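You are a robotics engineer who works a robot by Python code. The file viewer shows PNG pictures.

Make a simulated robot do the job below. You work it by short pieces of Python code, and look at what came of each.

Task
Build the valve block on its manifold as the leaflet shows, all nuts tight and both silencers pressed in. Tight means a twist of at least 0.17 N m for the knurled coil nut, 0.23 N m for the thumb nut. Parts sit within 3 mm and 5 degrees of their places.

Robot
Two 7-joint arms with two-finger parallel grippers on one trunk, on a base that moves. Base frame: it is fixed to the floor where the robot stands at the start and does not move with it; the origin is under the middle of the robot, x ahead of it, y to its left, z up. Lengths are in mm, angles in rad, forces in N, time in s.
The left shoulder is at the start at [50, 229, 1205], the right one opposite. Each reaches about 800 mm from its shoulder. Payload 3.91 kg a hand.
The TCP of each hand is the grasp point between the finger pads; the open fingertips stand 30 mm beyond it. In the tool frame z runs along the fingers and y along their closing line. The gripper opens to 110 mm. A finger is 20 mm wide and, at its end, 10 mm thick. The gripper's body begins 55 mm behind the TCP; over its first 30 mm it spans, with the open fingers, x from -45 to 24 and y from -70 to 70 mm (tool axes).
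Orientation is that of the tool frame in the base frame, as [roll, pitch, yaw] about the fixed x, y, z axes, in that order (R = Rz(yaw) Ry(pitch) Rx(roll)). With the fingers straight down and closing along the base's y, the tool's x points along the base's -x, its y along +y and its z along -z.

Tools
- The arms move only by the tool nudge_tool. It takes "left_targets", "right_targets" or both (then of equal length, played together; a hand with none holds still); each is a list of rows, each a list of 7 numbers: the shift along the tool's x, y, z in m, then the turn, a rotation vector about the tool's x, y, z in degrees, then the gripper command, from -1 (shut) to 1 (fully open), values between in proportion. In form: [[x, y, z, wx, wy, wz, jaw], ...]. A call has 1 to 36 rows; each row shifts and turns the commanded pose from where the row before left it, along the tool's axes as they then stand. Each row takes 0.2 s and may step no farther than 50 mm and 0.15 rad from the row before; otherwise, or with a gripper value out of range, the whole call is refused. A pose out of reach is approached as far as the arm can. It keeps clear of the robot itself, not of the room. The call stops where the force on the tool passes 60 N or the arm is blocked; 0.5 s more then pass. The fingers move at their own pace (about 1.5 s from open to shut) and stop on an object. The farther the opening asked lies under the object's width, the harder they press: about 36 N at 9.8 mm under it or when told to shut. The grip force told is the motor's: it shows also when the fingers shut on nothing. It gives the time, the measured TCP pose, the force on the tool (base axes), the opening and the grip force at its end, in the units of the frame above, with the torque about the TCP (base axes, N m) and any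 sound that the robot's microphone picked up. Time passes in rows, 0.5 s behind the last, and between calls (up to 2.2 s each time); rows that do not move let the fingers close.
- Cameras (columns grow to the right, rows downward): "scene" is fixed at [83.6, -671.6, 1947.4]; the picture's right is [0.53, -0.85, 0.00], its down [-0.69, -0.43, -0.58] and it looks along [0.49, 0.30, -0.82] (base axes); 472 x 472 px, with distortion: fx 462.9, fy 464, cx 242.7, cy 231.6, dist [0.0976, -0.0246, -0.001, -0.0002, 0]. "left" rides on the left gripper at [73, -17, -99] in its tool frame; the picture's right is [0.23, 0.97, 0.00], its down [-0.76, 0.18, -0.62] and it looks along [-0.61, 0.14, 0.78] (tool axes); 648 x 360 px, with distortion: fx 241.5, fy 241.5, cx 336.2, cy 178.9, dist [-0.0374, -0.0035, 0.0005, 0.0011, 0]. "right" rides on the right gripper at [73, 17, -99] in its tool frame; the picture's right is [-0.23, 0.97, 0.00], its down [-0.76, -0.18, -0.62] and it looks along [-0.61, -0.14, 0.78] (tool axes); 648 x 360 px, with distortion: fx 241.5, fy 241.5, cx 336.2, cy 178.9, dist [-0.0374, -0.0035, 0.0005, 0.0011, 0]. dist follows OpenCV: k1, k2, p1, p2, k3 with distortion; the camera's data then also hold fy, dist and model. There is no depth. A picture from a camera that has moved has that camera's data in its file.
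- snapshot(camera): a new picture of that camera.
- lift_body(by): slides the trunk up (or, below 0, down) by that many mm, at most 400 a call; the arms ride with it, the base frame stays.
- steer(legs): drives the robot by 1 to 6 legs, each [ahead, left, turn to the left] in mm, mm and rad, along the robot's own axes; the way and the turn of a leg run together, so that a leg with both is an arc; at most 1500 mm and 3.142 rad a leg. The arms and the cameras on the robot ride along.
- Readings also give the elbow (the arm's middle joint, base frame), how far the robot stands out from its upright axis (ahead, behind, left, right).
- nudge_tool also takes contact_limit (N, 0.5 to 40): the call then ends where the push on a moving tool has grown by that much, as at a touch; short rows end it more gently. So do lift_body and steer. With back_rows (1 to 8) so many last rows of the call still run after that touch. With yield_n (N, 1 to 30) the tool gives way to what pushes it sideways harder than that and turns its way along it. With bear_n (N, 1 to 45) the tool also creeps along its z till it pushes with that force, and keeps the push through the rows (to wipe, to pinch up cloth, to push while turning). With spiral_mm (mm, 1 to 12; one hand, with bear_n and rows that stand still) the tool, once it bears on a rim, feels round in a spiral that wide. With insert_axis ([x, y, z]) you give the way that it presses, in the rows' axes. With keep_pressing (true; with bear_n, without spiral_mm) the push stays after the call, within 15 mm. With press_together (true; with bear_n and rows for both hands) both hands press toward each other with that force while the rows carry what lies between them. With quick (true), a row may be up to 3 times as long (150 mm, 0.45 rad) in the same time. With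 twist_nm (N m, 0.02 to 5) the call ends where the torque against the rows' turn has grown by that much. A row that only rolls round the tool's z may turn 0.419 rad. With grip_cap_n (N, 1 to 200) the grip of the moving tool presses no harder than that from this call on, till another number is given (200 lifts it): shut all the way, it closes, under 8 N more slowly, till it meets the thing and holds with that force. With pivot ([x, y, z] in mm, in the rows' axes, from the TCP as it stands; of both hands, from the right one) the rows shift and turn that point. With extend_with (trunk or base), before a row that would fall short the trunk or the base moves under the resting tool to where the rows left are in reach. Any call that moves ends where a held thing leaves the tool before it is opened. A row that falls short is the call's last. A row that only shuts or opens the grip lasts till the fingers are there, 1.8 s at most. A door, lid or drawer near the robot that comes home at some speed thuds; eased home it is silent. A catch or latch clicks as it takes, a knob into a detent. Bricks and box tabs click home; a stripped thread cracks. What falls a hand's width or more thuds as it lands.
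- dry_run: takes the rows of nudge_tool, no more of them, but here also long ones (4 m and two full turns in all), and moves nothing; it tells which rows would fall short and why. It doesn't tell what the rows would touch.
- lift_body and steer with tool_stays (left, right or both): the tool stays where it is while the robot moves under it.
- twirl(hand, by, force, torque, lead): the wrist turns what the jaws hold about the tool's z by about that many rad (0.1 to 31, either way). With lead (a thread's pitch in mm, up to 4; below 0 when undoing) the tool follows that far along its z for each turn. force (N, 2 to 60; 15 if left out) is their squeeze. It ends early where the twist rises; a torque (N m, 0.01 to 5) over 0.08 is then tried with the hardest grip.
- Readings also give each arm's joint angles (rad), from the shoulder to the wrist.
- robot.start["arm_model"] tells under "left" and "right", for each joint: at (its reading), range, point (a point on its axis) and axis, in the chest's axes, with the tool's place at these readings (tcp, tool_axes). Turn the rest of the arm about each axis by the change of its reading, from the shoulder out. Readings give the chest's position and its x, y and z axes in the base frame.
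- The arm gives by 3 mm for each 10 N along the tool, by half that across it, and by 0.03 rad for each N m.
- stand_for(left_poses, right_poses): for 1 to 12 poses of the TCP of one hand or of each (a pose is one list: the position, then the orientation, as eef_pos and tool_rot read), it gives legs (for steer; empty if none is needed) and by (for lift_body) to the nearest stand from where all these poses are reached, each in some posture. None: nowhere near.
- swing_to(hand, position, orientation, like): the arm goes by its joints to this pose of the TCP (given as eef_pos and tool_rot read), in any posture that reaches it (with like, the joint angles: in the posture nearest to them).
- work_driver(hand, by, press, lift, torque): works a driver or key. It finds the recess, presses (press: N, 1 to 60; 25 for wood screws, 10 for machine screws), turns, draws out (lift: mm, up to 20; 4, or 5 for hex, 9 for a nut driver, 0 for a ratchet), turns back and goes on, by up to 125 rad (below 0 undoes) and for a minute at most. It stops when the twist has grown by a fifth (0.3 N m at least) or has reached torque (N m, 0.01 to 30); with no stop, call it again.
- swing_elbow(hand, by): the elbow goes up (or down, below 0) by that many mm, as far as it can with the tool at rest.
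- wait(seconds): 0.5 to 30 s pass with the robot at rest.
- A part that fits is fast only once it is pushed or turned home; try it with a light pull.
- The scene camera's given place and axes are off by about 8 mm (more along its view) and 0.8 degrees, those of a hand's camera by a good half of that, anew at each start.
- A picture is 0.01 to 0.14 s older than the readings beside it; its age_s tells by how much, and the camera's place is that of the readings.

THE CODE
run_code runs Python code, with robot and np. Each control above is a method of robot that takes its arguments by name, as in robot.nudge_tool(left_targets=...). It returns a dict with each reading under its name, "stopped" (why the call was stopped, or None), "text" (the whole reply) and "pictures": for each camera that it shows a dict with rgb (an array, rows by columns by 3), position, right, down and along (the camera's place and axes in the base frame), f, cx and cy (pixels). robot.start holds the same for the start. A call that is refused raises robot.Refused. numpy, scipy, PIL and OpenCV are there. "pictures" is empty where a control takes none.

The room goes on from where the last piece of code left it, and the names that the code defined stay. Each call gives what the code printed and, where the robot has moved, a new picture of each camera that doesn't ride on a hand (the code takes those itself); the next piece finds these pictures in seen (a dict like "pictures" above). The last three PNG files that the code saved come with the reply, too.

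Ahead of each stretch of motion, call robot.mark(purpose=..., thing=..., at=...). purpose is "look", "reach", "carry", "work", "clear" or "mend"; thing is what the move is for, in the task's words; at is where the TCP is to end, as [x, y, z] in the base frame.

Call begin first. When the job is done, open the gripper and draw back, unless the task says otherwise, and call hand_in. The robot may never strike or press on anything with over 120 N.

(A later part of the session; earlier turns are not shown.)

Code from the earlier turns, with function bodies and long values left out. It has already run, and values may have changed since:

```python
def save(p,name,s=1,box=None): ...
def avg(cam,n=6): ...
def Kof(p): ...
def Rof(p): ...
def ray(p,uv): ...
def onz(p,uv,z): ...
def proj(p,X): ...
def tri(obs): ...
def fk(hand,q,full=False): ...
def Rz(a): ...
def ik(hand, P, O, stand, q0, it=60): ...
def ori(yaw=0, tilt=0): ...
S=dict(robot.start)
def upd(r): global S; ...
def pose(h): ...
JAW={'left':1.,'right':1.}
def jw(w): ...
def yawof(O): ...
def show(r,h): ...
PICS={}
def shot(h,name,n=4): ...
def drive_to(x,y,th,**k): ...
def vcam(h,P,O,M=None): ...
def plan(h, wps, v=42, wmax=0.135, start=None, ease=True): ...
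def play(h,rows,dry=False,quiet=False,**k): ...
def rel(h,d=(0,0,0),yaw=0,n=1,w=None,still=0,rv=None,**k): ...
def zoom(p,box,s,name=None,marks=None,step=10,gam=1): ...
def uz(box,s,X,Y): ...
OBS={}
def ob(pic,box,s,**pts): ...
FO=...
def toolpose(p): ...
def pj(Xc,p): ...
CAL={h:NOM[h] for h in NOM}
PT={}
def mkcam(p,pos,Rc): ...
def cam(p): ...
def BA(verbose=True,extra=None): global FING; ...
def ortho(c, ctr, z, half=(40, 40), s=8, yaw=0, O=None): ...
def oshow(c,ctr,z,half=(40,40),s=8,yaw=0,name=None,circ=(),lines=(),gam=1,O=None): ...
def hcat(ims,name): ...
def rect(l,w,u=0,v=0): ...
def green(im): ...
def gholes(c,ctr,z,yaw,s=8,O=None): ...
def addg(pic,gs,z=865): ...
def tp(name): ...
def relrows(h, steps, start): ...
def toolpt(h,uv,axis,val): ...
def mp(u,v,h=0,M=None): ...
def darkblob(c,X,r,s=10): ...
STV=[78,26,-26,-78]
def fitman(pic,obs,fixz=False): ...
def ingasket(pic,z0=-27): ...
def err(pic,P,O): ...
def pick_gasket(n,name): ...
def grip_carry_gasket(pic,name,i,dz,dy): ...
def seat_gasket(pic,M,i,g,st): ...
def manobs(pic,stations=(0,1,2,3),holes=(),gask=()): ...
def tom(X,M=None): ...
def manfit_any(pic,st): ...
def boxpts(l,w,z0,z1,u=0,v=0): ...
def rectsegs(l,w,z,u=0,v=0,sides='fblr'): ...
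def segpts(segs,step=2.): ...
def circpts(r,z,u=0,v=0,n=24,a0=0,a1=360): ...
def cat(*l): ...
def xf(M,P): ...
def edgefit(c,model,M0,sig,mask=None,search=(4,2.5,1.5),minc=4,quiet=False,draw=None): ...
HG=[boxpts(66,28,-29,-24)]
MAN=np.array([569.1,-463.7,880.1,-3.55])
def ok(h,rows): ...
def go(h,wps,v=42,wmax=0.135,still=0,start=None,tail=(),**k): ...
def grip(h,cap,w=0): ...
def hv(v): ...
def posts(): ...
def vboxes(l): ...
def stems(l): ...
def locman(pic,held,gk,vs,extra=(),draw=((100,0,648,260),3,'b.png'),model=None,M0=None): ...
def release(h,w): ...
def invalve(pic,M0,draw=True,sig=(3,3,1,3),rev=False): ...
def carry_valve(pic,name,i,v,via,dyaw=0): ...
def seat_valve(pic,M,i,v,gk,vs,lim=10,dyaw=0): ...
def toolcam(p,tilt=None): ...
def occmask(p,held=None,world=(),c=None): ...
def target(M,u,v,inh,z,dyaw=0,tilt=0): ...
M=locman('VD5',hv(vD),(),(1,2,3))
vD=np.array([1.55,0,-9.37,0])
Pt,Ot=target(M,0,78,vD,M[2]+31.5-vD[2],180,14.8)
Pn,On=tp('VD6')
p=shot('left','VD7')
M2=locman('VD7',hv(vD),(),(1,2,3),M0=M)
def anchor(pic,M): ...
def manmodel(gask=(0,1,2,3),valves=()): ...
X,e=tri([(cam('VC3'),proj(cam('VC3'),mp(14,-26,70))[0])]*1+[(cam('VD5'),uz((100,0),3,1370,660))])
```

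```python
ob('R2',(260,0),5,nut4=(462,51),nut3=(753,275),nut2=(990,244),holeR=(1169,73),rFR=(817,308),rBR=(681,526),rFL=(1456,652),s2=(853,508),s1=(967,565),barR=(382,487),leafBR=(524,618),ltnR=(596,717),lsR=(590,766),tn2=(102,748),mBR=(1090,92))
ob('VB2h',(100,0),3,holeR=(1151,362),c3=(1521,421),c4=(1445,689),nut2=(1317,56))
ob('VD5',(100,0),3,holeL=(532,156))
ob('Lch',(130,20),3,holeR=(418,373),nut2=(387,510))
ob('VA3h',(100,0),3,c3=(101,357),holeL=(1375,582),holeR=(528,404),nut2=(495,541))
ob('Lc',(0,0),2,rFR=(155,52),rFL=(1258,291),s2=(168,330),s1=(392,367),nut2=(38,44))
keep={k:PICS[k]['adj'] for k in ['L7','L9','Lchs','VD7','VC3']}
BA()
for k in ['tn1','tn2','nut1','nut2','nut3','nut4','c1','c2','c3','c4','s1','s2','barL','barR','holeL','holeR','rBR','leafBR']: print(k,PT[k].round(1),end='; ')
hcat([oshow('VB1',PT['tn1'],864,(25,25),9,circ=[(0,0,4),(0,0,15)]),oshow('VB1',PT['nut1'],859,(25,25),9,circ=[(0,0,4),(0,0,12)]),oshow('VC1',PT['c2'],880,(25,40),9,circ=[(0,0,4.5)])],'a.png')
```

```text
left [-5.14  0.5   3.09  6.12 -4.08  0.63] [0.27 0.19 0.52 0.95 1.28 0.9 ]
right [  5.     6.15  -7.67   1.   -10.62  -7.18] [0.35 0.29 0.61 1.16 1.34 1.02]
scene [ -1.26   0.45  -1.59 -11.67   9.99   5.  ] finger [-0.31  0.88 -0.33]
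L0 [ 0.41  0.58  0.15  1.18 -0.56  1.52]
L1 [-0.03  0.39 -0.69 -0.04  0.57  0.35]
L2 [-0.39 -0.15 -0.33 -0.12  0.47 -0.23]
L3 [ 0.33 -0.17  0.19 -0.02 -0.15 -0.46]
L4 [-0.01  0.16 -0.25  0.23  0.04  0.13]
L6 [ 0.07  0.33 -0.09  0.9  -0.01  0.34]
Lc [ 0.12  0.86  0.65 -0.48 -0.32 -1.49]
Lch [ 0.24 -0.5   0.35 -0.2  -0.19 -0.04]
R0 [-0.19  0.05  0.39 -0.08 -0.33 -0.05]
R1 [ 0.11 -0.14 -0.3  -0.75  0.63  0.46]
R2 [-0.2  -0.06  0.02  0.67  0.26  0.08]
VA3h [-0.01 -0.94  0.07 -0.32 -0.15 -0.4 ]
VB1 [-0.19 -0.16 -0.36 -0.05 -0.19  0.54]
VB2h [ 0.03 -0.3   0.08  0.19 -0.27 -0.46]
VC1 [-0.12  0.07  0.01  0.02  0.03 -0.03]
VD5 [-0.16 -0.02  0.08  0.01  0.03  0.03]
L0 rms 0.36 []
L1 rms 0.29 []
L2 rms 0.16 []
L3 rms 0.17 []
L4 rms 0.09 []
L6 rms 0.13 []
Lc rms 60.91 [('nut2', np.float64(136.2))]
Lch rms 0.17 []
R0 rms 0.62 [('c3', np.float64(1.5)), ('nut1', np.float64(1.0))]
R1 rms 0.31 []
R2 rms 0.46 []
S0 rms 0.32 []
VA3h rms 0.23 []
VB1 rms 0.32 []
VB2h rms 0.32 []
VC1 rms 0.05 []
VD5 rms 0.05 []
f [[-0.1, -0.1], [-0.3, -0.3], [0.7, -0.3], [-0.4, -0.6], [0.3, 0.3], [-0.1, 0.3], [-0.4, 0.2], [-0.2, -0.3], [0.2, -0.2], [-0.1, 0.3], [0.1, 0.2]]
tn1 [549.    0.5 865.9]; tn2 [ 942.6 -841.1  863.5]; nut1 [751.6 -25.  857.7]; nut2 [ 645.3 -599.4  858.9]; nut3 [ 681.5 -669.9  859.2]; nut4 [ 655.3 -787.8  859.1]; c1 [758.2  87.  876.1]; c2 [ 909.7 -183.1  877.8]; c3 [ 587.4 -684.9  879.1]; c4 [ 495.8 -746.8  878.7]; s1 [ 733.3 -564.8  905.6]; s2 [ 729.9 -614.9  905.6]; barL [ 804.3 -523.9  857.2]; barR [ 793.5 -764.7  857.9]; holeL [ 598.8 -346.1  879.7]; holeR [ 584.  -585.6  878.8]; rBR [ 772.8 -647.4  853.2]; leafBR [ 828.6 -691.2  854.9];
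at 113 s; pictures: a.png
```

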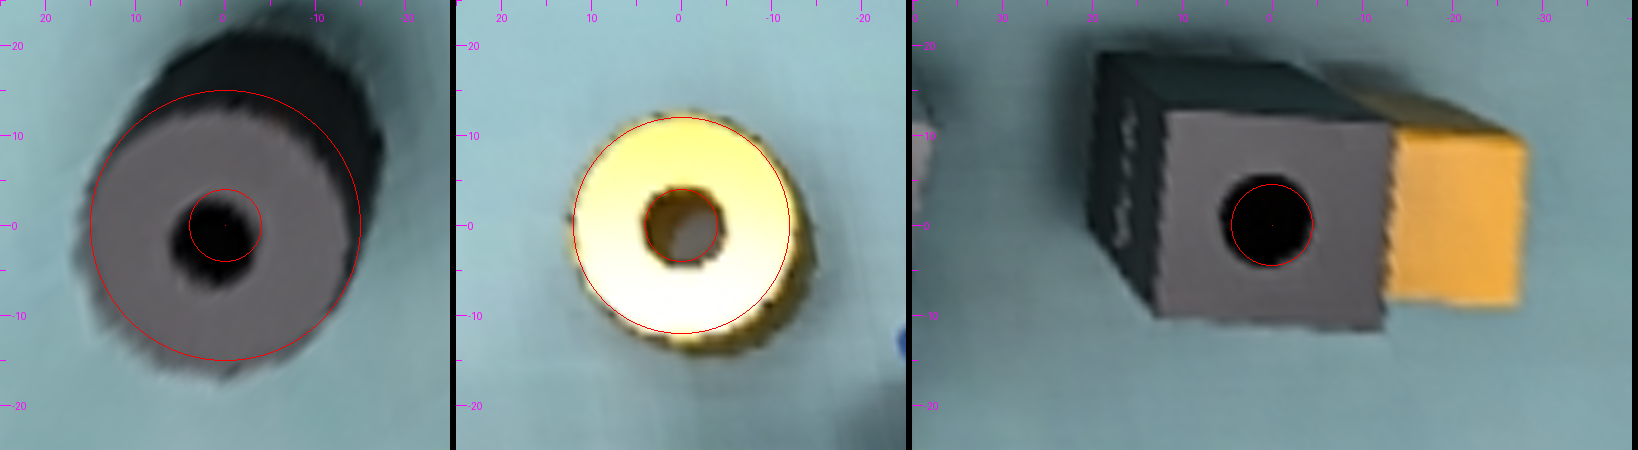

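```python
OBS[('Lc','nut3')]=OBS.pop(('Lc','nut2'))
BA(False);print(CAL['left'][0],CAL['right'][0]);ingasket('Lbg',-25.3);ingasket('Lcg',-26.5)
def plan_n(h,wps,n,start=None,v=42,wmax=.135):
    # the same path stretched to at most n rows
    k=1.
    rows=plan(h,wps,v,wmax,start=start)
    while True:
        r2=plan(h,wps,v*k*.95,wmax*k*.95,start=start)
        if len(r2)>n or k<.45: break
        rows=r2;k*=.95
    return rows+[[0]*6+[rows[-1][6]]]*(n-len(rows))
def go2(lw,rw,ls=None,rs=None,lt=(),rt=(),**k):
    n=max(len(plan('left',lw,start=ls)),len(plan('right',rw,start=rs)))
    a=plan_n('left',lw,n,ls)+list(lt);b=plan_n('right',rw,n,rs)+list(rt)
    while len(a)<len(b): a.append([0]*6+[a[-1][6]])
    while len(b)<len(a): b.append([0]*6+[b[-1][6]])
    t=robot.dry_run(left_targets=a[:36],right_targets=b[:36])['text'];assert 'every row is in reach' in t,t
    for i in range(0,len(a),36):
        r=upd(robot.nudge_tool(left_targets=a[i:i+36],right_targets=b[i:i+36],**k))
        if r['stopped']:break
    JAW['left']=a[-1][6];JAW['right']=b[-1][6];show(r,'left');show(r,'right');return r
BAR=(PT['barL']+PT['barR'])/2;d=PT['barL']-PT['barR'];BARY=np.degrees(np.arctan2(-d[0],d[1]));print(BAR,BARY)
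for st in [(210.9,-589.4,0.567,1270)]:
  for hand,n,P,y,t in [('left','tn1',(549,0,882),100,0),('left','tn1',(549,0,950),100,0),('right','tn2',(942,-840,882),-60,0)]:
    q,e,a,el=ik(hand,P,ori(y,t),st,S[hand+'_joint angles']);print(hand,n,y,q,round(e),round(a,2),el.round())
```

```text
[ 67.69 -16.58 -95.65] [  77.88   23.06 -106.52]
gasket in hand [  0.29   0.05 -25.77  -0.02] 5 [-0.2  0.5  0.4 -0.  -0.5  0.2  0.2 -0.4  0.  -0.1 -0.7]
gasket in hand [  0.7    0.1  -27.2   -0.29] 5 [ 0.2 -0.4  0.1  0.9 -0.6  1.3 -0.2 -0.4  0.4 -0.6 -1. ]
[ 799.22 -644.2   857.48] -2.6261432694230415
left tn1 100 [ 1.22  0.46 -1.56  0.63 -1.64  1.23 -1.78] 0 0.0 [ 294. -125. 1172.]
left tn1 100 [ 1.35  0.56 -1.6   0.84 -1.61  1.34 -1.68] 0 0.0 [ 275. -101. 1210.]
right tn2 -60 [ 1.07  0.86 -1.29  0.41 -1.6   1.24 -2.02] 0 0.0 [ 658. -840. 1171.]
at 113 s; pictures: none, as the robot has not moved
```

```python
release('left',37)
P,O=pose('left')
robot.mark(purpose='reach',thing='clamp bar and first thumb nut',at=[800,-649,882])
go2([(P-40*O[:,2],None,38),(P+[25,20,80],ori(172,10),46),((570,-150,990),ori(135)),((549,-5,955),ori(115)),((549,0.5,925),ori(115))],
    [((760,-720,1090),ori(-45),30),((797,-655,990),ori(BARY-90))])
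p=shot('left','T1');q=shot('right','B1')
save(p,'l.png',2);save(q,'r.png',2.5)
```

```text
t 118.0 left P [545.7  -1.  921.9] yaw 115.14 zax [ 0.34 -0.1 ] w 45.5 g 0.1 F [0.4, 0.2, 0.0] M [-0.02, -0.06, -0.01] q [ 1.31  0.55 -1.63  0.8  -1.59  1.27 -1.44] chestz 1270.5 | stop: None
    left joints allow a turn about the tool's z of: [1.571, -4.363] / right joints allow a turn about the tool's z of: [3.665, -2.443]
t 118.0 right P [ 798.4 -653.   990.6] yaw -92.62 zax [-0.09 -0.05] w 30.2 g 0.1 F [-0.5, -0.3, -0.5] M [0.03, -0.03, 0.03] q [ 0.69  0.95 -0.63  1.64 -2.03  1.76 -0.54] chestz 1270.5 | stop: None
    left joints allow a turn about the tool's z of: [1.571, -4.363] / right joints allow a turn about the tool's z of: [3.665, -2.443]
at 118 s; pictures: scene, l.png, r.png
```

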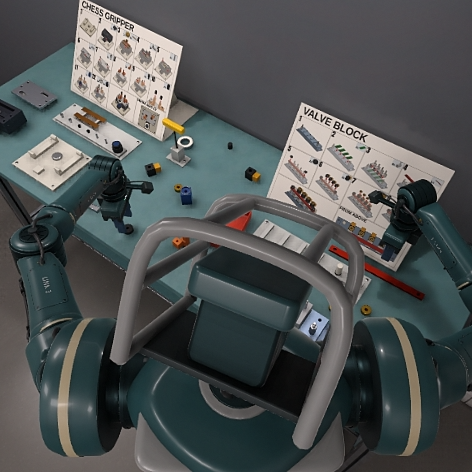

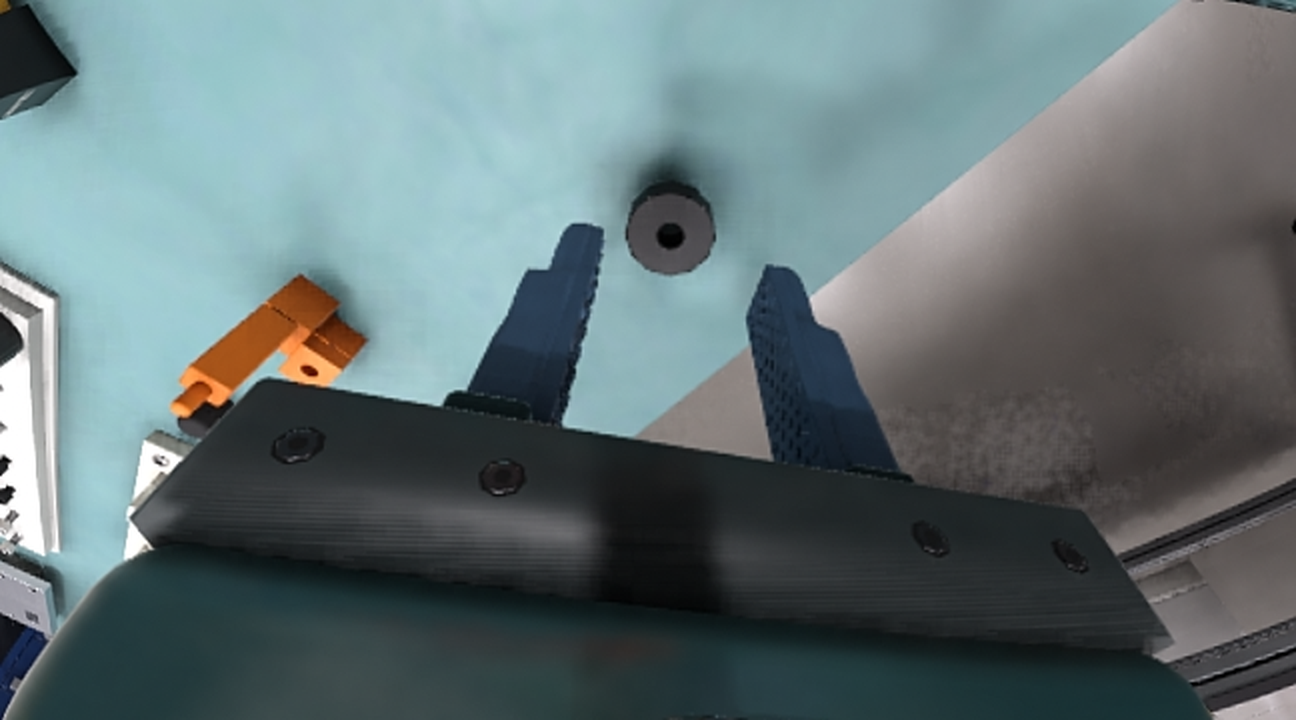

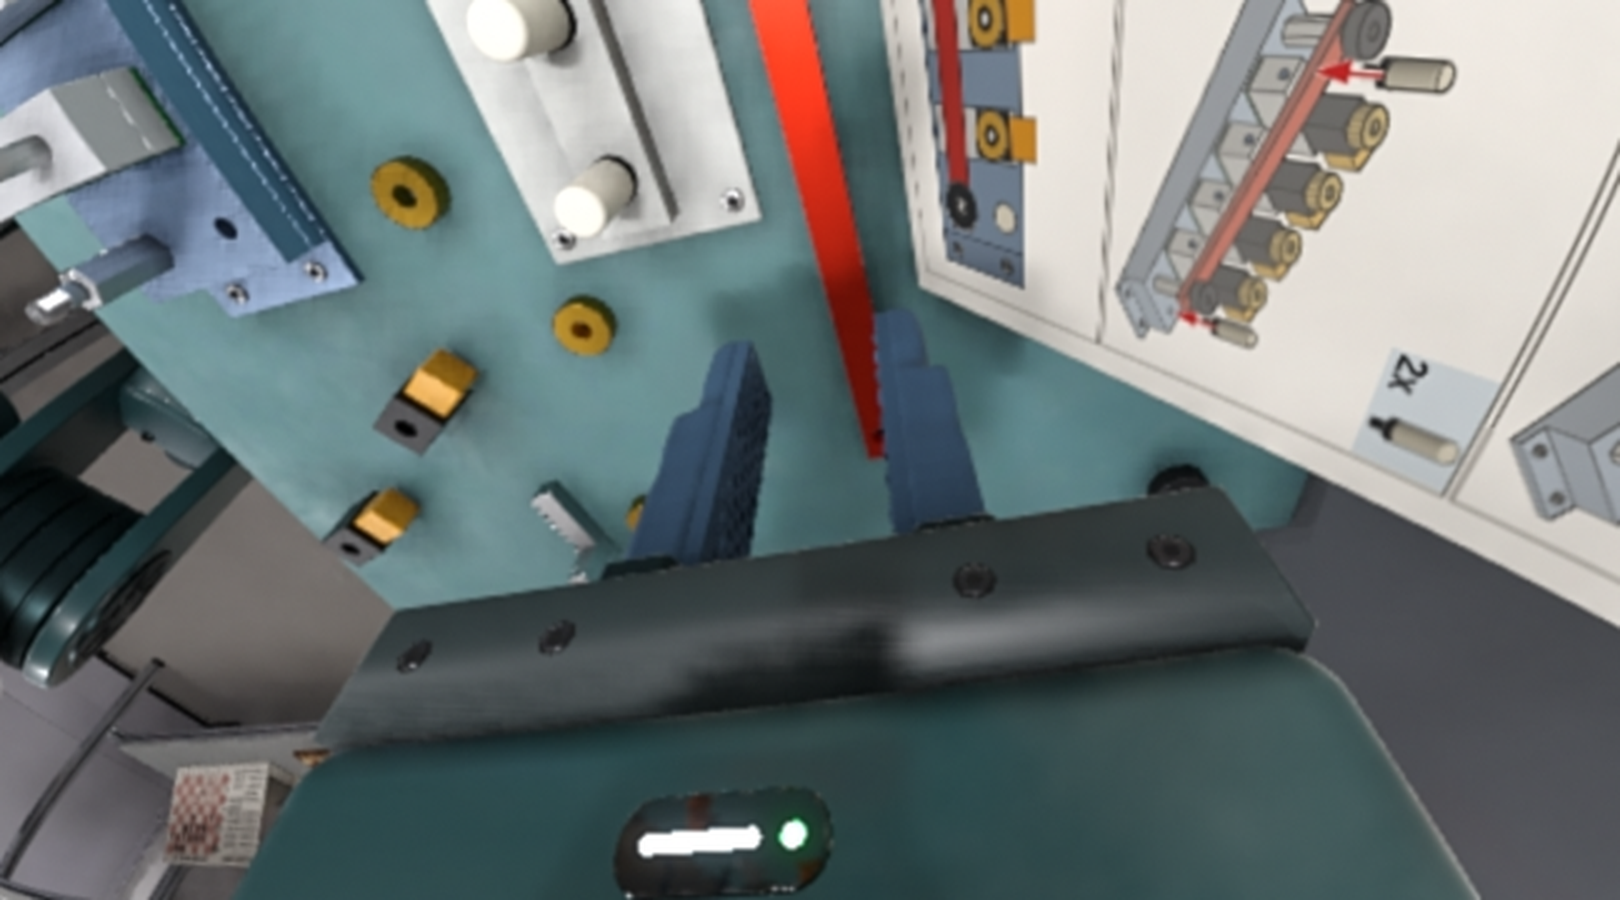

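```python
ob('B1',(0,0),2.5,nut2=(404,195),nut3=(582,330),holeR=(226,228),rFR=(558,265),rBR=(762,218),s2=(580,210),s1=(496,27),c3=(406,428),c4=(351,548),leafBR=(919,287),ltnR=(961,205),lsR=(1004,217),mBR=(291,262),lc4=(991,136),lc3=(985,19))
ob('T1',(0,0),2,tn1=(670,235),or2=(309,371))
FO+=[('right',30.2,-1,1,uz((0,0),2.5,752,341)),('right',30.2,-1,-1,uz((0,0),2.5,773,404)),('right',30.2,1,1,uz((0,0),2.5,874,315))]
BA()
BM=cat(segpts(rectsegs(18,268,0,sides='fb'),3),segpts(rectsegs(18,268,0,sides='lr'),2),circpts(4.5,0,0,120,12),circpts(4.5,0,0,-120,12))
BAR=(PT['barL']+PT['barR'])/2
for pic in ['L3','L4','Lc','R2','B1']: Bf=edgefit(cam(pic),BM,[BAR[0],BAR[1],858,BARY],[3,3,.1,1],occmask(PICS[pic]),search=(2.5,1.5),draw=((250,0,420,220),5,'a.png'))
def nutmodel(R,r,h): return cat(circpts(R,0,n=40),circpts(r,0,n=20),circpts(R,-h,n=12,a0=130,a1=230))
for R in (14.5,15,15.5): edgefit(cam('T1'),cat(circpts(R,0,n=40),circpts(4.6,0,n=20)),[549,0.5,865,115],[3,3,3,.01],occmask(PICS['T1']),draw=((290,70,380,150),10,'b.png'))
print(PT['tn1'])
```

```text
left [-5.56  0.51  3.46  6.19 -3.71 -0.48] [0.24 0.17 0.55 0.85 1.19 0.78]
right [  4.62   5.8   -7.11  -0.22 -10.6   -7.96] [0.3  0.22 0.62 0.95 1.22 0.9 ]
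scene [ -1.15   0.48  -2.93 -11.57   9.41   5.55] finger [-0.36  0.62 -0.61]
B1 [ 0.14 -1.99  0.23  0.05 -0.33  0.21]
L0 [ 0.38  0.44  0.16  1.1  -0.84  0.8 ]
L1 [-0.03  0.59 -0.71  0.06  0.25  0.02]
L2 [-0.66 -0.27 -0.42  0.    0.66 -0.55]
L3 [ 0.24 -0.13  0.36 -0.13 -0.14 -0.45]
L4 [-0.11  0.27 -0.18  0.23  0.04 -0.04]
L6 [-0.1   0.36  0.01  0.89 -0.1   0.08]
Lc [ 0.62  0.37  0.48 -0.8   0.38  0.06]
Lch [ 0.23 -0.13  0.22 -0.04 -0.11  0.17]
R0 [-0.06 -0.02  0.33 -0.42 -0.43 -0.09]
R1 [ 0.16  0.06 -0.29 -0.56  0.55  0.58]
R2 [-0.08  0.11  0.08  0.64  0.06 -0.05]
T1 [-0.09  0.18  0.09  0.04  0.03 -0.03]
VA3h [-0.14 -0.53  0.08 -0.04 -0.06 -0.51]
VB1 [-0.15 -0.27 -0.43 -0.09 -0.24  0.59]
VB2h [-0.09 -0.23 -0.21  0.23  0.19 -0.08]
VC1 [-0.13  0.09  0.01  0.02  0.04 -0.03]
VD5 [-0.09  0.03  0.06  0.02  0.02  0.02]
B1 rms 0.38 []
L0 rms 0.34 []
L1 rms 0.28 []
L2 rms 0.16 []
L3 rms 0.16 []
L4 rms 0.09 []
L6 rms 0.20 []
Lc rms 0.21 []
Lch rms 0.24 []
R0 rms 0.60 [('c3', np.float64(1.5))]
R1 rms 0.27 []
R2 rms 0.38 []
S0 rms 0.32 []
T1 rms 0.07 []
VA3h rms 0.18 []
VB1 rms 0.37 []
VB2h rms 0.24 []
VC1 rms 0.06 []
VD5 rms 0.03 []
f [[-0.1, -0.2], [-0.3, -0.3], [0.8, -0.2], [-0.3, -0.5], [0.5, 0.3], [-0.2, 0.4], [-0.6, 0.2], [-0.4, -0.1], [0.1, 0.0], [0.1, 0.4], [0.2, 0.3], [-0.2, -0.4], [0.1, -1.1], [-0.1, -0.0]]
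fit [ 799.   -642.8   857.99   -2.37] n 160 med px 0.13 inl 0.98 sd [0.11 0.23 0.1  0.06]
fit [ 799.99 -644.25  856.21   -2.49] n 71 med px 0.14 inl 1.00 sd [1.18 1.37 1.17 0.23]
fit [ 798.31 -643.85  857.99   -2.34] n 64 med px 0.14 inl 0.97 sd [0.21 3.   0.1  0.1 ]
fit [ 799.45 -644.26  858.     -2.55] n 137 med px 0.22 inl 0.80 sd [0.19 0.39 0.1  0.16]
fit [ 800.41 -642.5   857.99   -2.24] n 100 med px 0.13 inl 1.00 sd [0.08 1.01 0.1  0.07]
fit [549.78  -0.53 869.33 115.  ] n 58 med px 0.24 inl 0.91 sd [0.34 0.44 1.11 0.01]
fit [548.66   1.01 865.02 115.  ] n 58 med px 0.25 inl 0.81 sd [0.33 0.44 1.07 0.01]
fit [547.93   2.   861.94 115.  ] n 56 med px 0.24 inl 0.86 sd [0.36 0.52 1.23 0.01]
[549.28   0.46 865.65]
at 118 s; pictures: a.png, b.png
```

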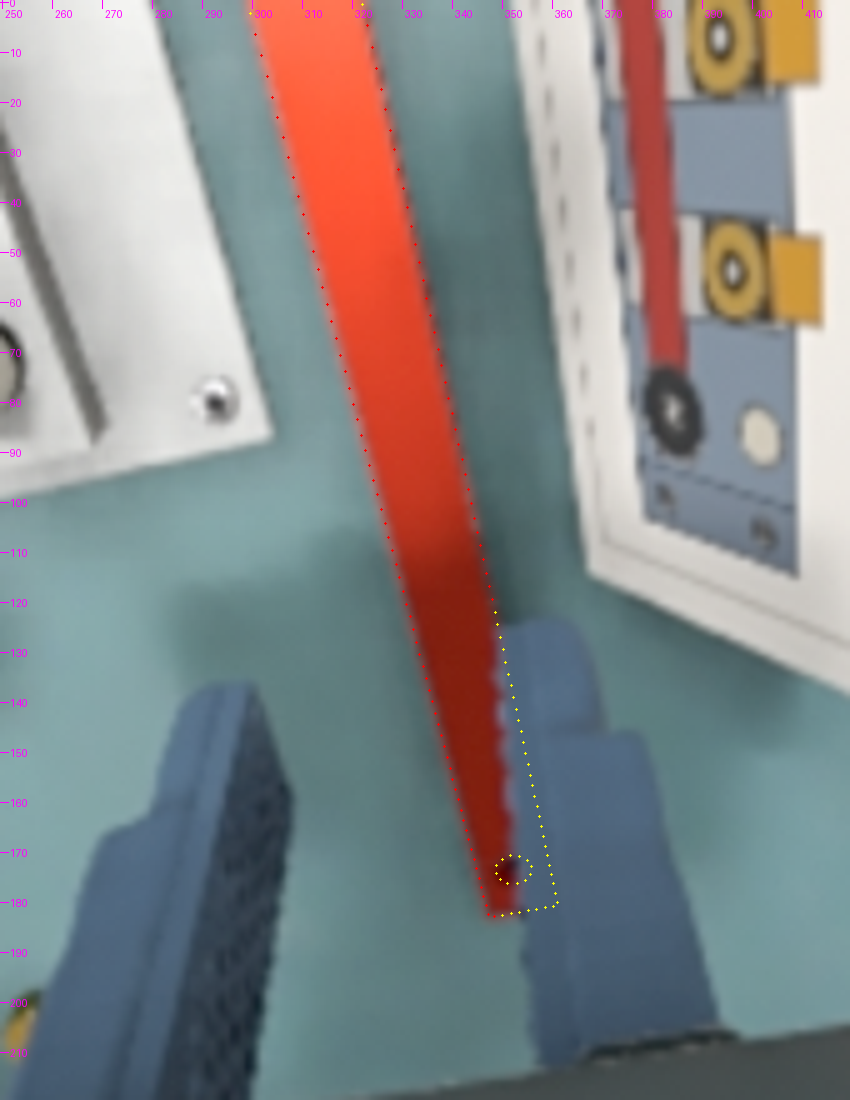

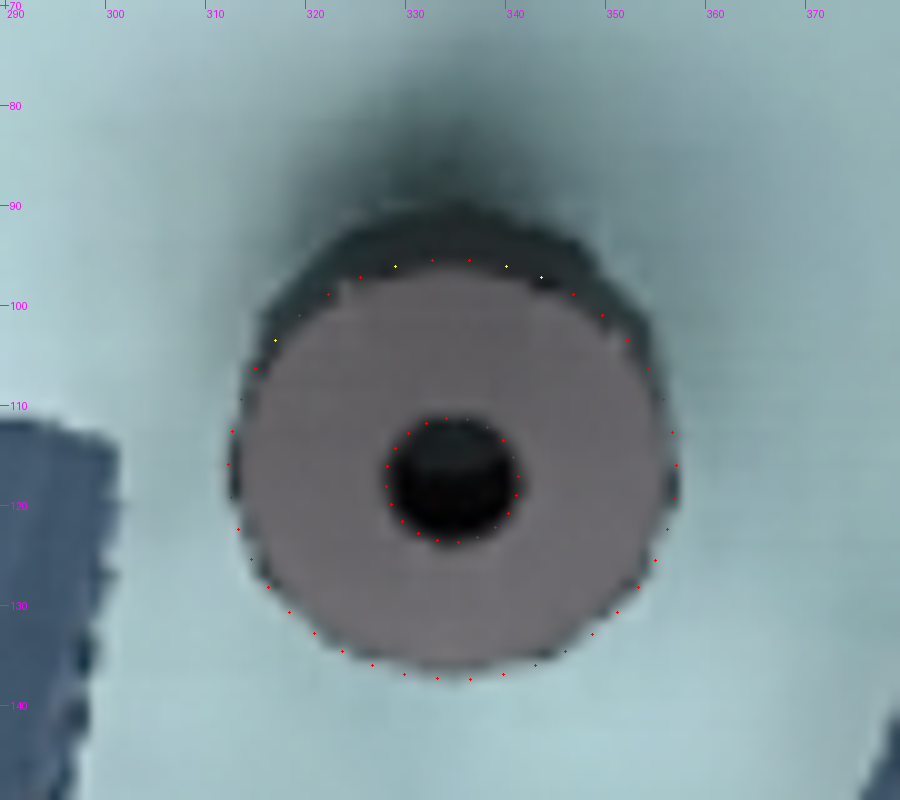

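```python
go2([((549.1,0.6,884.5),ori(115),40)],[((800.8,-649,930),ori(-92.35),27),((800.8,-649,897),ori(-92.35))],ls=tp('T1'),rs=tp('B1'))
p=shot('left','T2');q=shot('right','B2');print(tp('T2')[0],tp('B2')[0])
Bf=edgefit(cam('B2'),BM,[800,-643.5,858,-2.35],[3,.1,1,1],occmask(q),search=(4,2.5,1.5),draw=((200,0,520,240),4,'a.png'))
NT=cat(circpts(15,0,n=40),circpts(4.6,0,n=20))
t=edgefit(toolcam('T2'),NT,[0,0,865-tp('T2')[0][2],0],[3,3,1,.01],occmask(p),search=(5,2.5,1.5),draw=((270,90,410,200),6,'b.png'))
```

```text
t 119.2 left P [549.9   0.  885.3] yaw 115.08 zax [0.06 0.22] w 39.4 g 0.0 F [-0.9, -0.9, 0.9] M [0.01, 0.04, -0.03] q [ 1.24  0.45 -1.62  0.63 -1.59  1.22 -1.51] chestz 1270.5 | stop: None
    left joints allow a turn about the tool's z of: [1.396, -4.538] / right joints allow a turn about the tool's z of: [4.014, -2.443]
t 119.2 right P [ 798.6 -644.8  898.8] yaw -92.45 zax [0.32 0.04] w 26.8 g 0.0 F [0.1, -0.5, 0.3] M [-0.03, 0.0, 0.0] q [ 0.6   0.87 -0.71  1.5  -2.14  1.54 -0.59] chestz 1270.5 | stop: None
    left joints allow a turn about the tool's z of: [1.396, -4.538] / right joints allow a turn about the tool's z of: [4.014, -2.443]
[550.58  -0.39 885.63] [ 799.16 -644.89  898.14]
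fit [ 799.22 -643.5   855.28   -2.31] n 76 med px 0.10 inl 1.00 sd [0.16 0.1  0.85 0.08]
fit [  2.52   1.53 -20.16  -0.  ] n 56 med px 0.28 inl 0.89 sd [0.38 0.15 0.62 0.01]
at 119 s; pictures: scene, a.png, b.png
```

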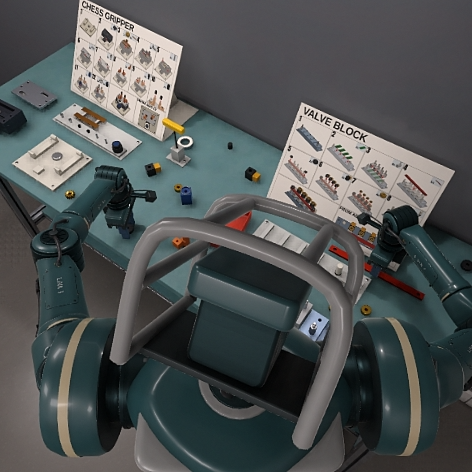

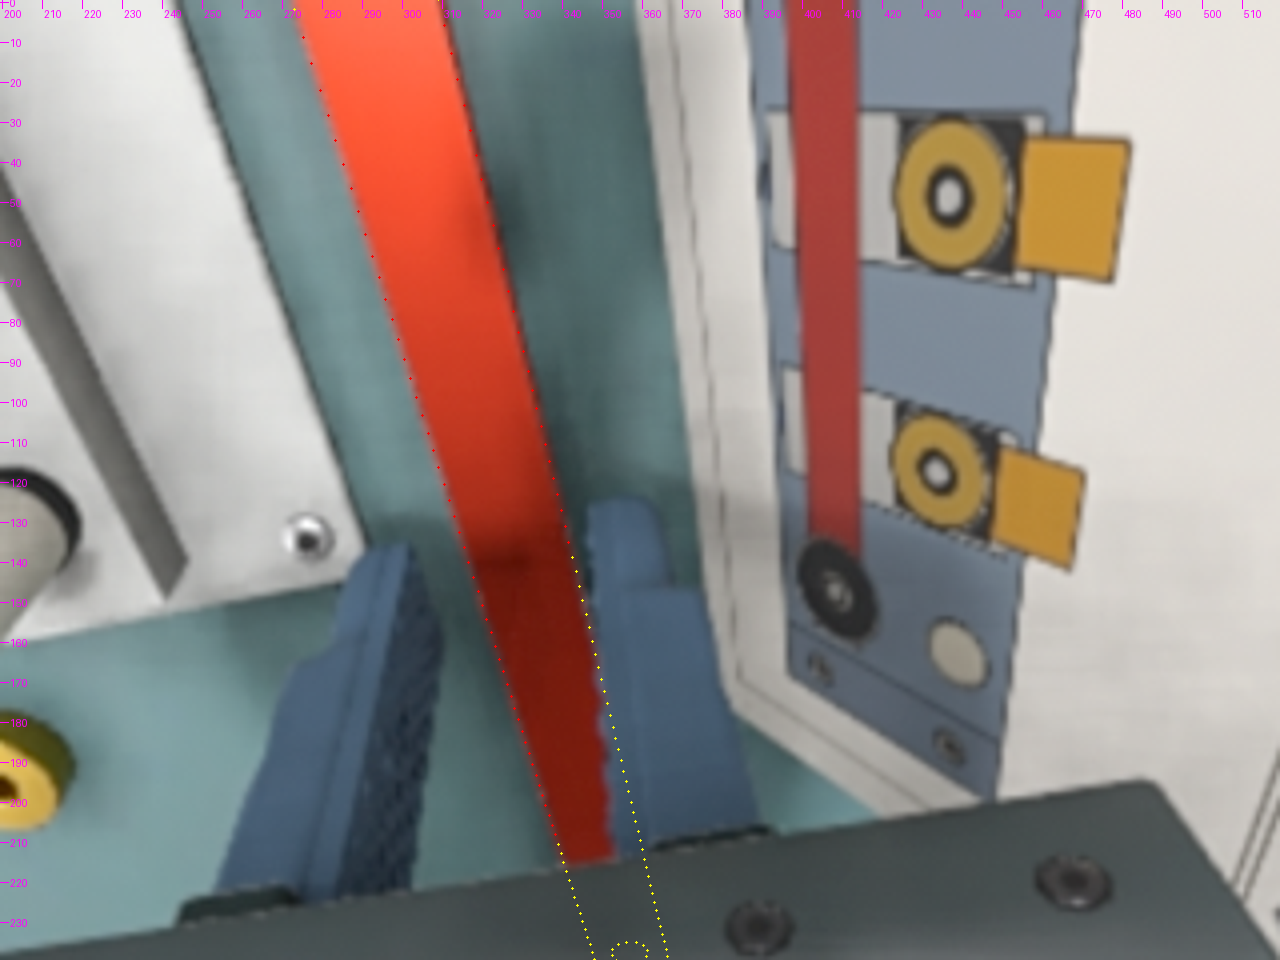

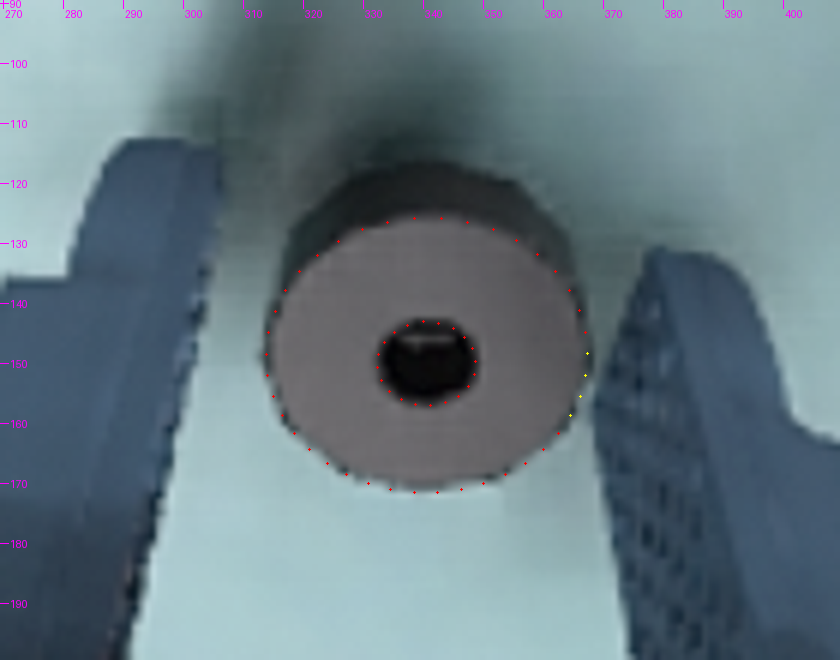

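```python
ob('B2',(200,0),4,ltnR=(837,593),lsR=(959,654),lc4=(937,471),lc3=(949,197),leafBR=(733,712))
OBS[('T2','tn1')]=uz((270,90),6,428,363)
BA(False);print(CAL['left'][0],CAL['right'][0],PT['tn1'],tp('T2')[0],tp('B2')[0],toolpose(PICS['B2'])[0])
z0=850-tp('T2')[0][2]
print('bottom near',onz(toolcam('T2'),uz((270,90),6,425,160),z0))
for h in (13,14,15,16,17):
    a=onz(toolcam('T2'),uz((270,90),6,425,213),z0+h);b=onz(toolcam('T2'),uz((270,90),6,428,491),z0+h);print(h,a,b,(a+b)/2,b[0]-a[0])
```

```text
[ 67.51 -16.47 -95.64] [  77.45   22.76 -106.16] [549.05   0.49 866.03] [551.06  -0.58 885.36] [ 799.27 -645.28  897.86] [ 799.16 -644.89  898.14]
bottom near [-10.61  -1.77 -35.36]
13 [-11.39  -2.03 -22.36] [ 18.51   5.63 -22.36] [  3.56   1.8  -22.36] 29.902792471328496
14 [-11.86  -2.15 -21.36] [ 17.78   5.44 -21.36] [  2.96   1.64 -21.36] 29.64937719561454
15 [-12.34  -2.28 -20.36] [ 17.06   5.25 -20.36] [  2.36   1.49 -20.36] 29.395961919900614
16 [-12.82  -2.4  -19.36] [ 16.33   5.07 -19.36] [  1.76   1.33 -19.36] 29.14254664418666
17 [-13.29  -2.52 -18.36] [ 15.6    4.88 -18.36] [  1.15   1.18 -18.36] 28.889131368472704
at 119 s; pictures: none, as the robot has not moved
```

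```python
def both(a,b,**k):
    a=list(a);b=list(b)
    while len(a)<len(b): a.append([0]*6+[a[-1][6]])
    while len(b)<len(a): b.append([0]*6+[b[-1][6]])
    r=upd(robot.nudge_tool(left_targets=a,right_targets=b,**k));JAW['left']=a[-1][6];JAW['right']=b[-1][6];show(r,'left');show(r,'right');return r
Pl,Ol=tp('T2');Pr,Or=tp('B2')
d=Rz(np.radians(yawof(Ol)))@[2.3,1.2,-1.3]
both(relrows('left',[(Pl+d,ori(115),None,4)],tp('T2')),relrows('right',[((800.0,-648.5,893),ori(-92.33),None,1),((800.0,-648.5,882.7),ori(-92.33),None,3)],tp('B2')),contact_limit=8)
shot('right','B3');shot('left','T3');print(tp('B3')[0])
Bf=edgefit(cam('B3'),BM,[799.3,-643.5,857,-2.35],[3,.1,1,1],occmask(PICS['B3']),search=(4,2.5,1.5),draw=((200,0,520,240),4,'a.png'))
t=edgefit(toolcam('T3'),NT,[0,0,865-tp('T3')[0][2],0],[3,3,1,.01],occmask(PICS['T3']),search=(5,2.5,1.5))
```

```text
t 120.4 left P [548.7   3.6 884.8] yaw 115.08 zax [-0.34  0.1 ] w 39.4 g 0.1 F [-0.2, -0.1, -0.3] M [0.01, -0.01, 0.0] q [ 1.24  0.45 -1.62  0.61 -1.59  1.22 -1.52] chestz 1270.5 | stop: None
    left joints allow a turn about the tool's z of: [1.396, -4.538] / right joints allow a turn about the tool's z of: [4.014, -2.443]
t 120.4 right P [ 801.  -651.6  881.8] yaw -91.99 zax [-0.1  -0.11] w 26.8 g 0.0 F [0.2, -0.4, -0.4] M [0.01, 0.02, 0.01] q [ 0.58  0.86 -0.72  1.46 -2.15  1.51 -0.62] chestz 1270.5 | stop: None
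    left joints allow a turn about the tool's z of: [1.396, -4.538] / right joints allow a turn about the tool's z of: [4.014, -2.443]
[ 801.01 -651.01  881.41]
fit [ 799.82 -643.5   854.74   -2.34] n 69 med px 0.11 inl 0.99 sd [0.14 0.1  0.69 0.08]
fit [ -0.49  -0.01 -19.14  -0.  ] n 56 med px 0.31 inl 0.88 sd [0.38 0.13 0.64 0.01]
at 120 s; pictures: scene, a.png
```

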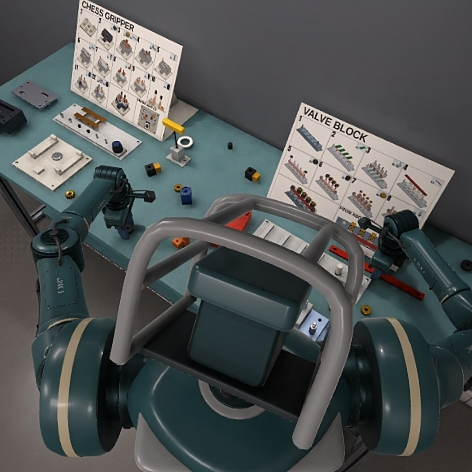

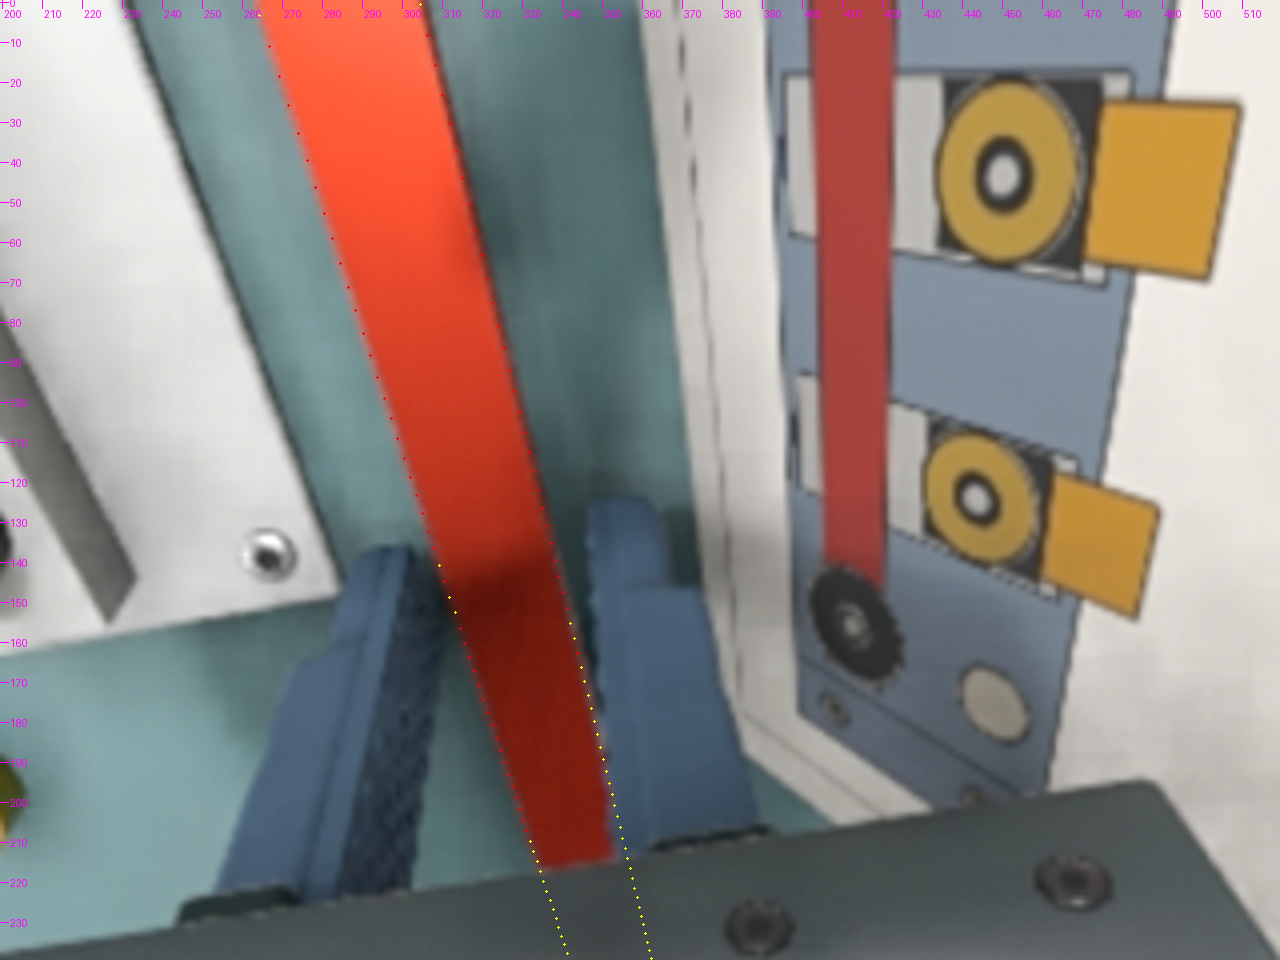

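```python
both([[0]*6+[-1]],[[0]*6+[-1]],grip_cap_n=36)
shot('right','B4');shot('left','T4');print(tp('B4')[0],tp('T4')[0])
t=edgefit(toolcam('T4'),NT,[-.5,0,-19.5,0],[3,3,1,.01],occmask(PICS['T4']),search=(3,2.5,1.5),draw=((270,90,410,200),6,'b.png'))
b=edgefit(toolcam('B4'),segpts(rectsegs(268,18,0,sides='lr'),3),[-7,0,-24.5,0],[.01,3,2,1],occmask(PICS['B4']),search=(4,2.5,1.5),draw=((200,0,520,240),4,'a.png'))
```

```text
t 121.0 left P [548.6   3.7 884.7] yaw 115.08 zax [-0.34  0.1 ] w 28.2 g 36.4 F [0.2, -0.4, -0.1] M [0.02, -0.01, -0.02] q [ 1.24  0.45 -1.62  0.61 -1.59  1.22 -1.52] chestz 1270.5 | stop: None
    left joints allow a turn about the tool's z of: [1.396, -4.538] / right joints allow a turn about the tool's z of: [4.014, -2.443]
t 121.0 right P [ 800.9 -651.6  881.8] yaw -91.99 zax [-0.1  -0.11] w 16.9 g 35.6 F [0.2, -0.6, 0.8] M [0.0, -0.02, 0.0] q [ 0.58  0.86 -0.72  1.46 -2.15  1.51 -0.62] chestz 1270.5 | stop: None
    left joints allow a turn about the tool's z of: [1.396, -4.538] / right joints allow a turn about the tool's z of: [4.014, -2.443]
[ 800.91 -651.01  881.41] [548.8    2.69 884.6 ]
fit [ -0.36   0.49 -19.49  -0.  ] n 41 med px 0.29 inl 0.98 sd [0.4  0.16 0.65 0.01]
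fit [ -7.    -0.33 -26.47  -0.19] n 54 med px 0.12 inl 1.00 sd [0.01 0.16 0.76 0.09]
at 121 s; pictures: scene, b.png, a.png
```

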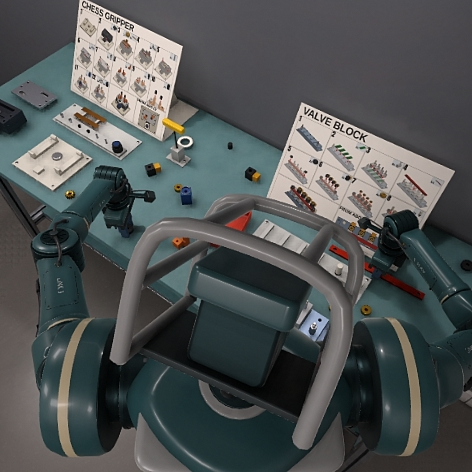

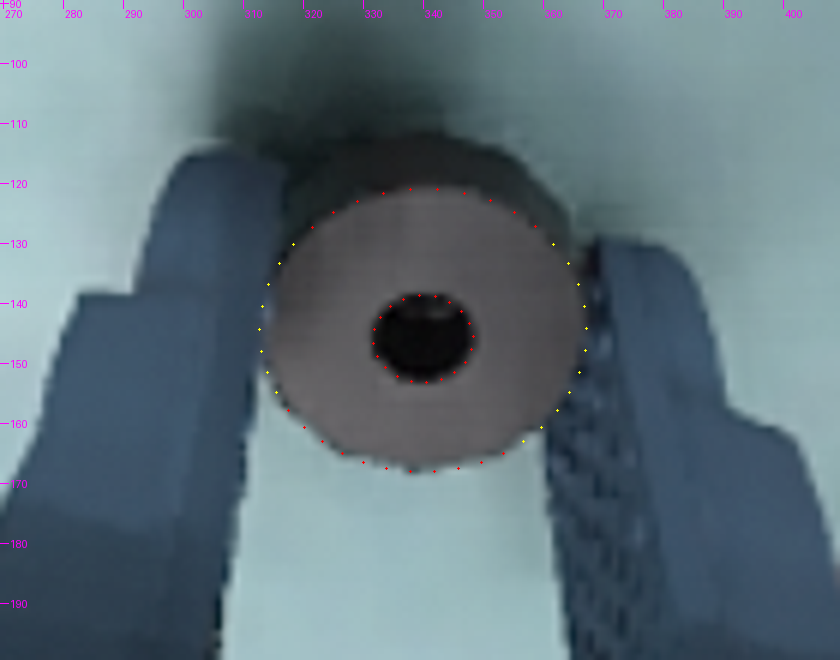

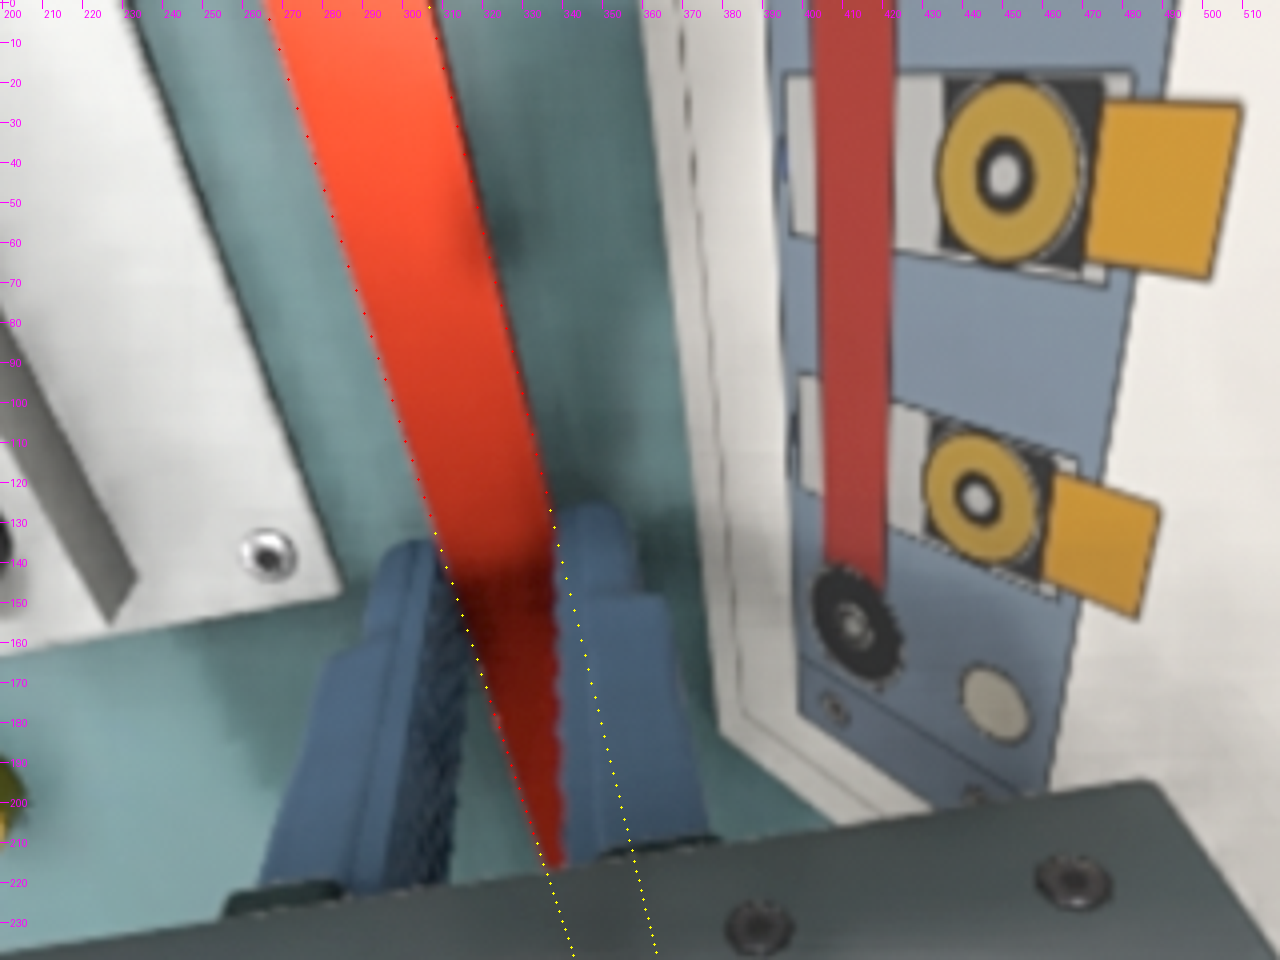

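```python
bh=np.array([-7.2,0,-23.5,0])  # bar centre and top in the right hand
ab=MAN[3]-90
Pb=mp(-16,0)-Rz(np.radians(ab))@[bh[0],0,0];Pb[2]=968
Pw=mp(-6,190);Pw[2]=975
robot.mark(purpose='carry',thing='clamp bar',at=[Pb[0],Pb[1],943.5])
Pl,Ol=pose('left');Pr,Or=pose('right')
go2([(Pl+[0,0,40],None),((555,-60,975),ori(130)),((570,-200,990),ori(165)),(Pw,ori(176.5))],
    [(Pr+[-1,0,35],None),(Pr+[-25,12,100],None),((660,-545,1012),ori(ab)),(Pb+[0,0,32],ori(ab)),(Pb,ori(ab))],ls=tp('T4'),rs=tp('B4'))
p=shot('left','T5');q=shot('right','B5');save(p,'l.png',2.5);save(q,'r.png',2.5)
```

```text
t 123.8 left P [ 573.  -272.3  977.7] yaw 176.27 zax [ 0.22 -0.22] w 28.2 g 35.7 F [0.5, -0.1, 0.1] M [-0.01, -0.02, 0.0] q [ 1.41  0.42 -1.68  1.55 -1.72  1.39  0.52] chestz 1270.5 | stop: None
    left joints allow a turn about the tool's z of: [3.491, -2.443] / right joints allow a turn about the tool's z of: [2.618, -3.491]
t 123.8 right P [ 551.1 -469.1  969.1] yaw -93.60 zax [-0.01  0.35] w 16.8 g 36.3 F [0.4, -0.7, -1.3] M [0.02, -0.04, 0.01] q [ 0.98  0.54 -1.32  2.04 -2.05  1.72  0.45] chestz 1270.5 | stop: None
    left joints allow a turn about the tool's z of: [3.491, -2.443] / right joints allow a turn about the tool's z of: [2.618, -3.491]
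at 124 s; pictures: scene, l.png, r.png
```

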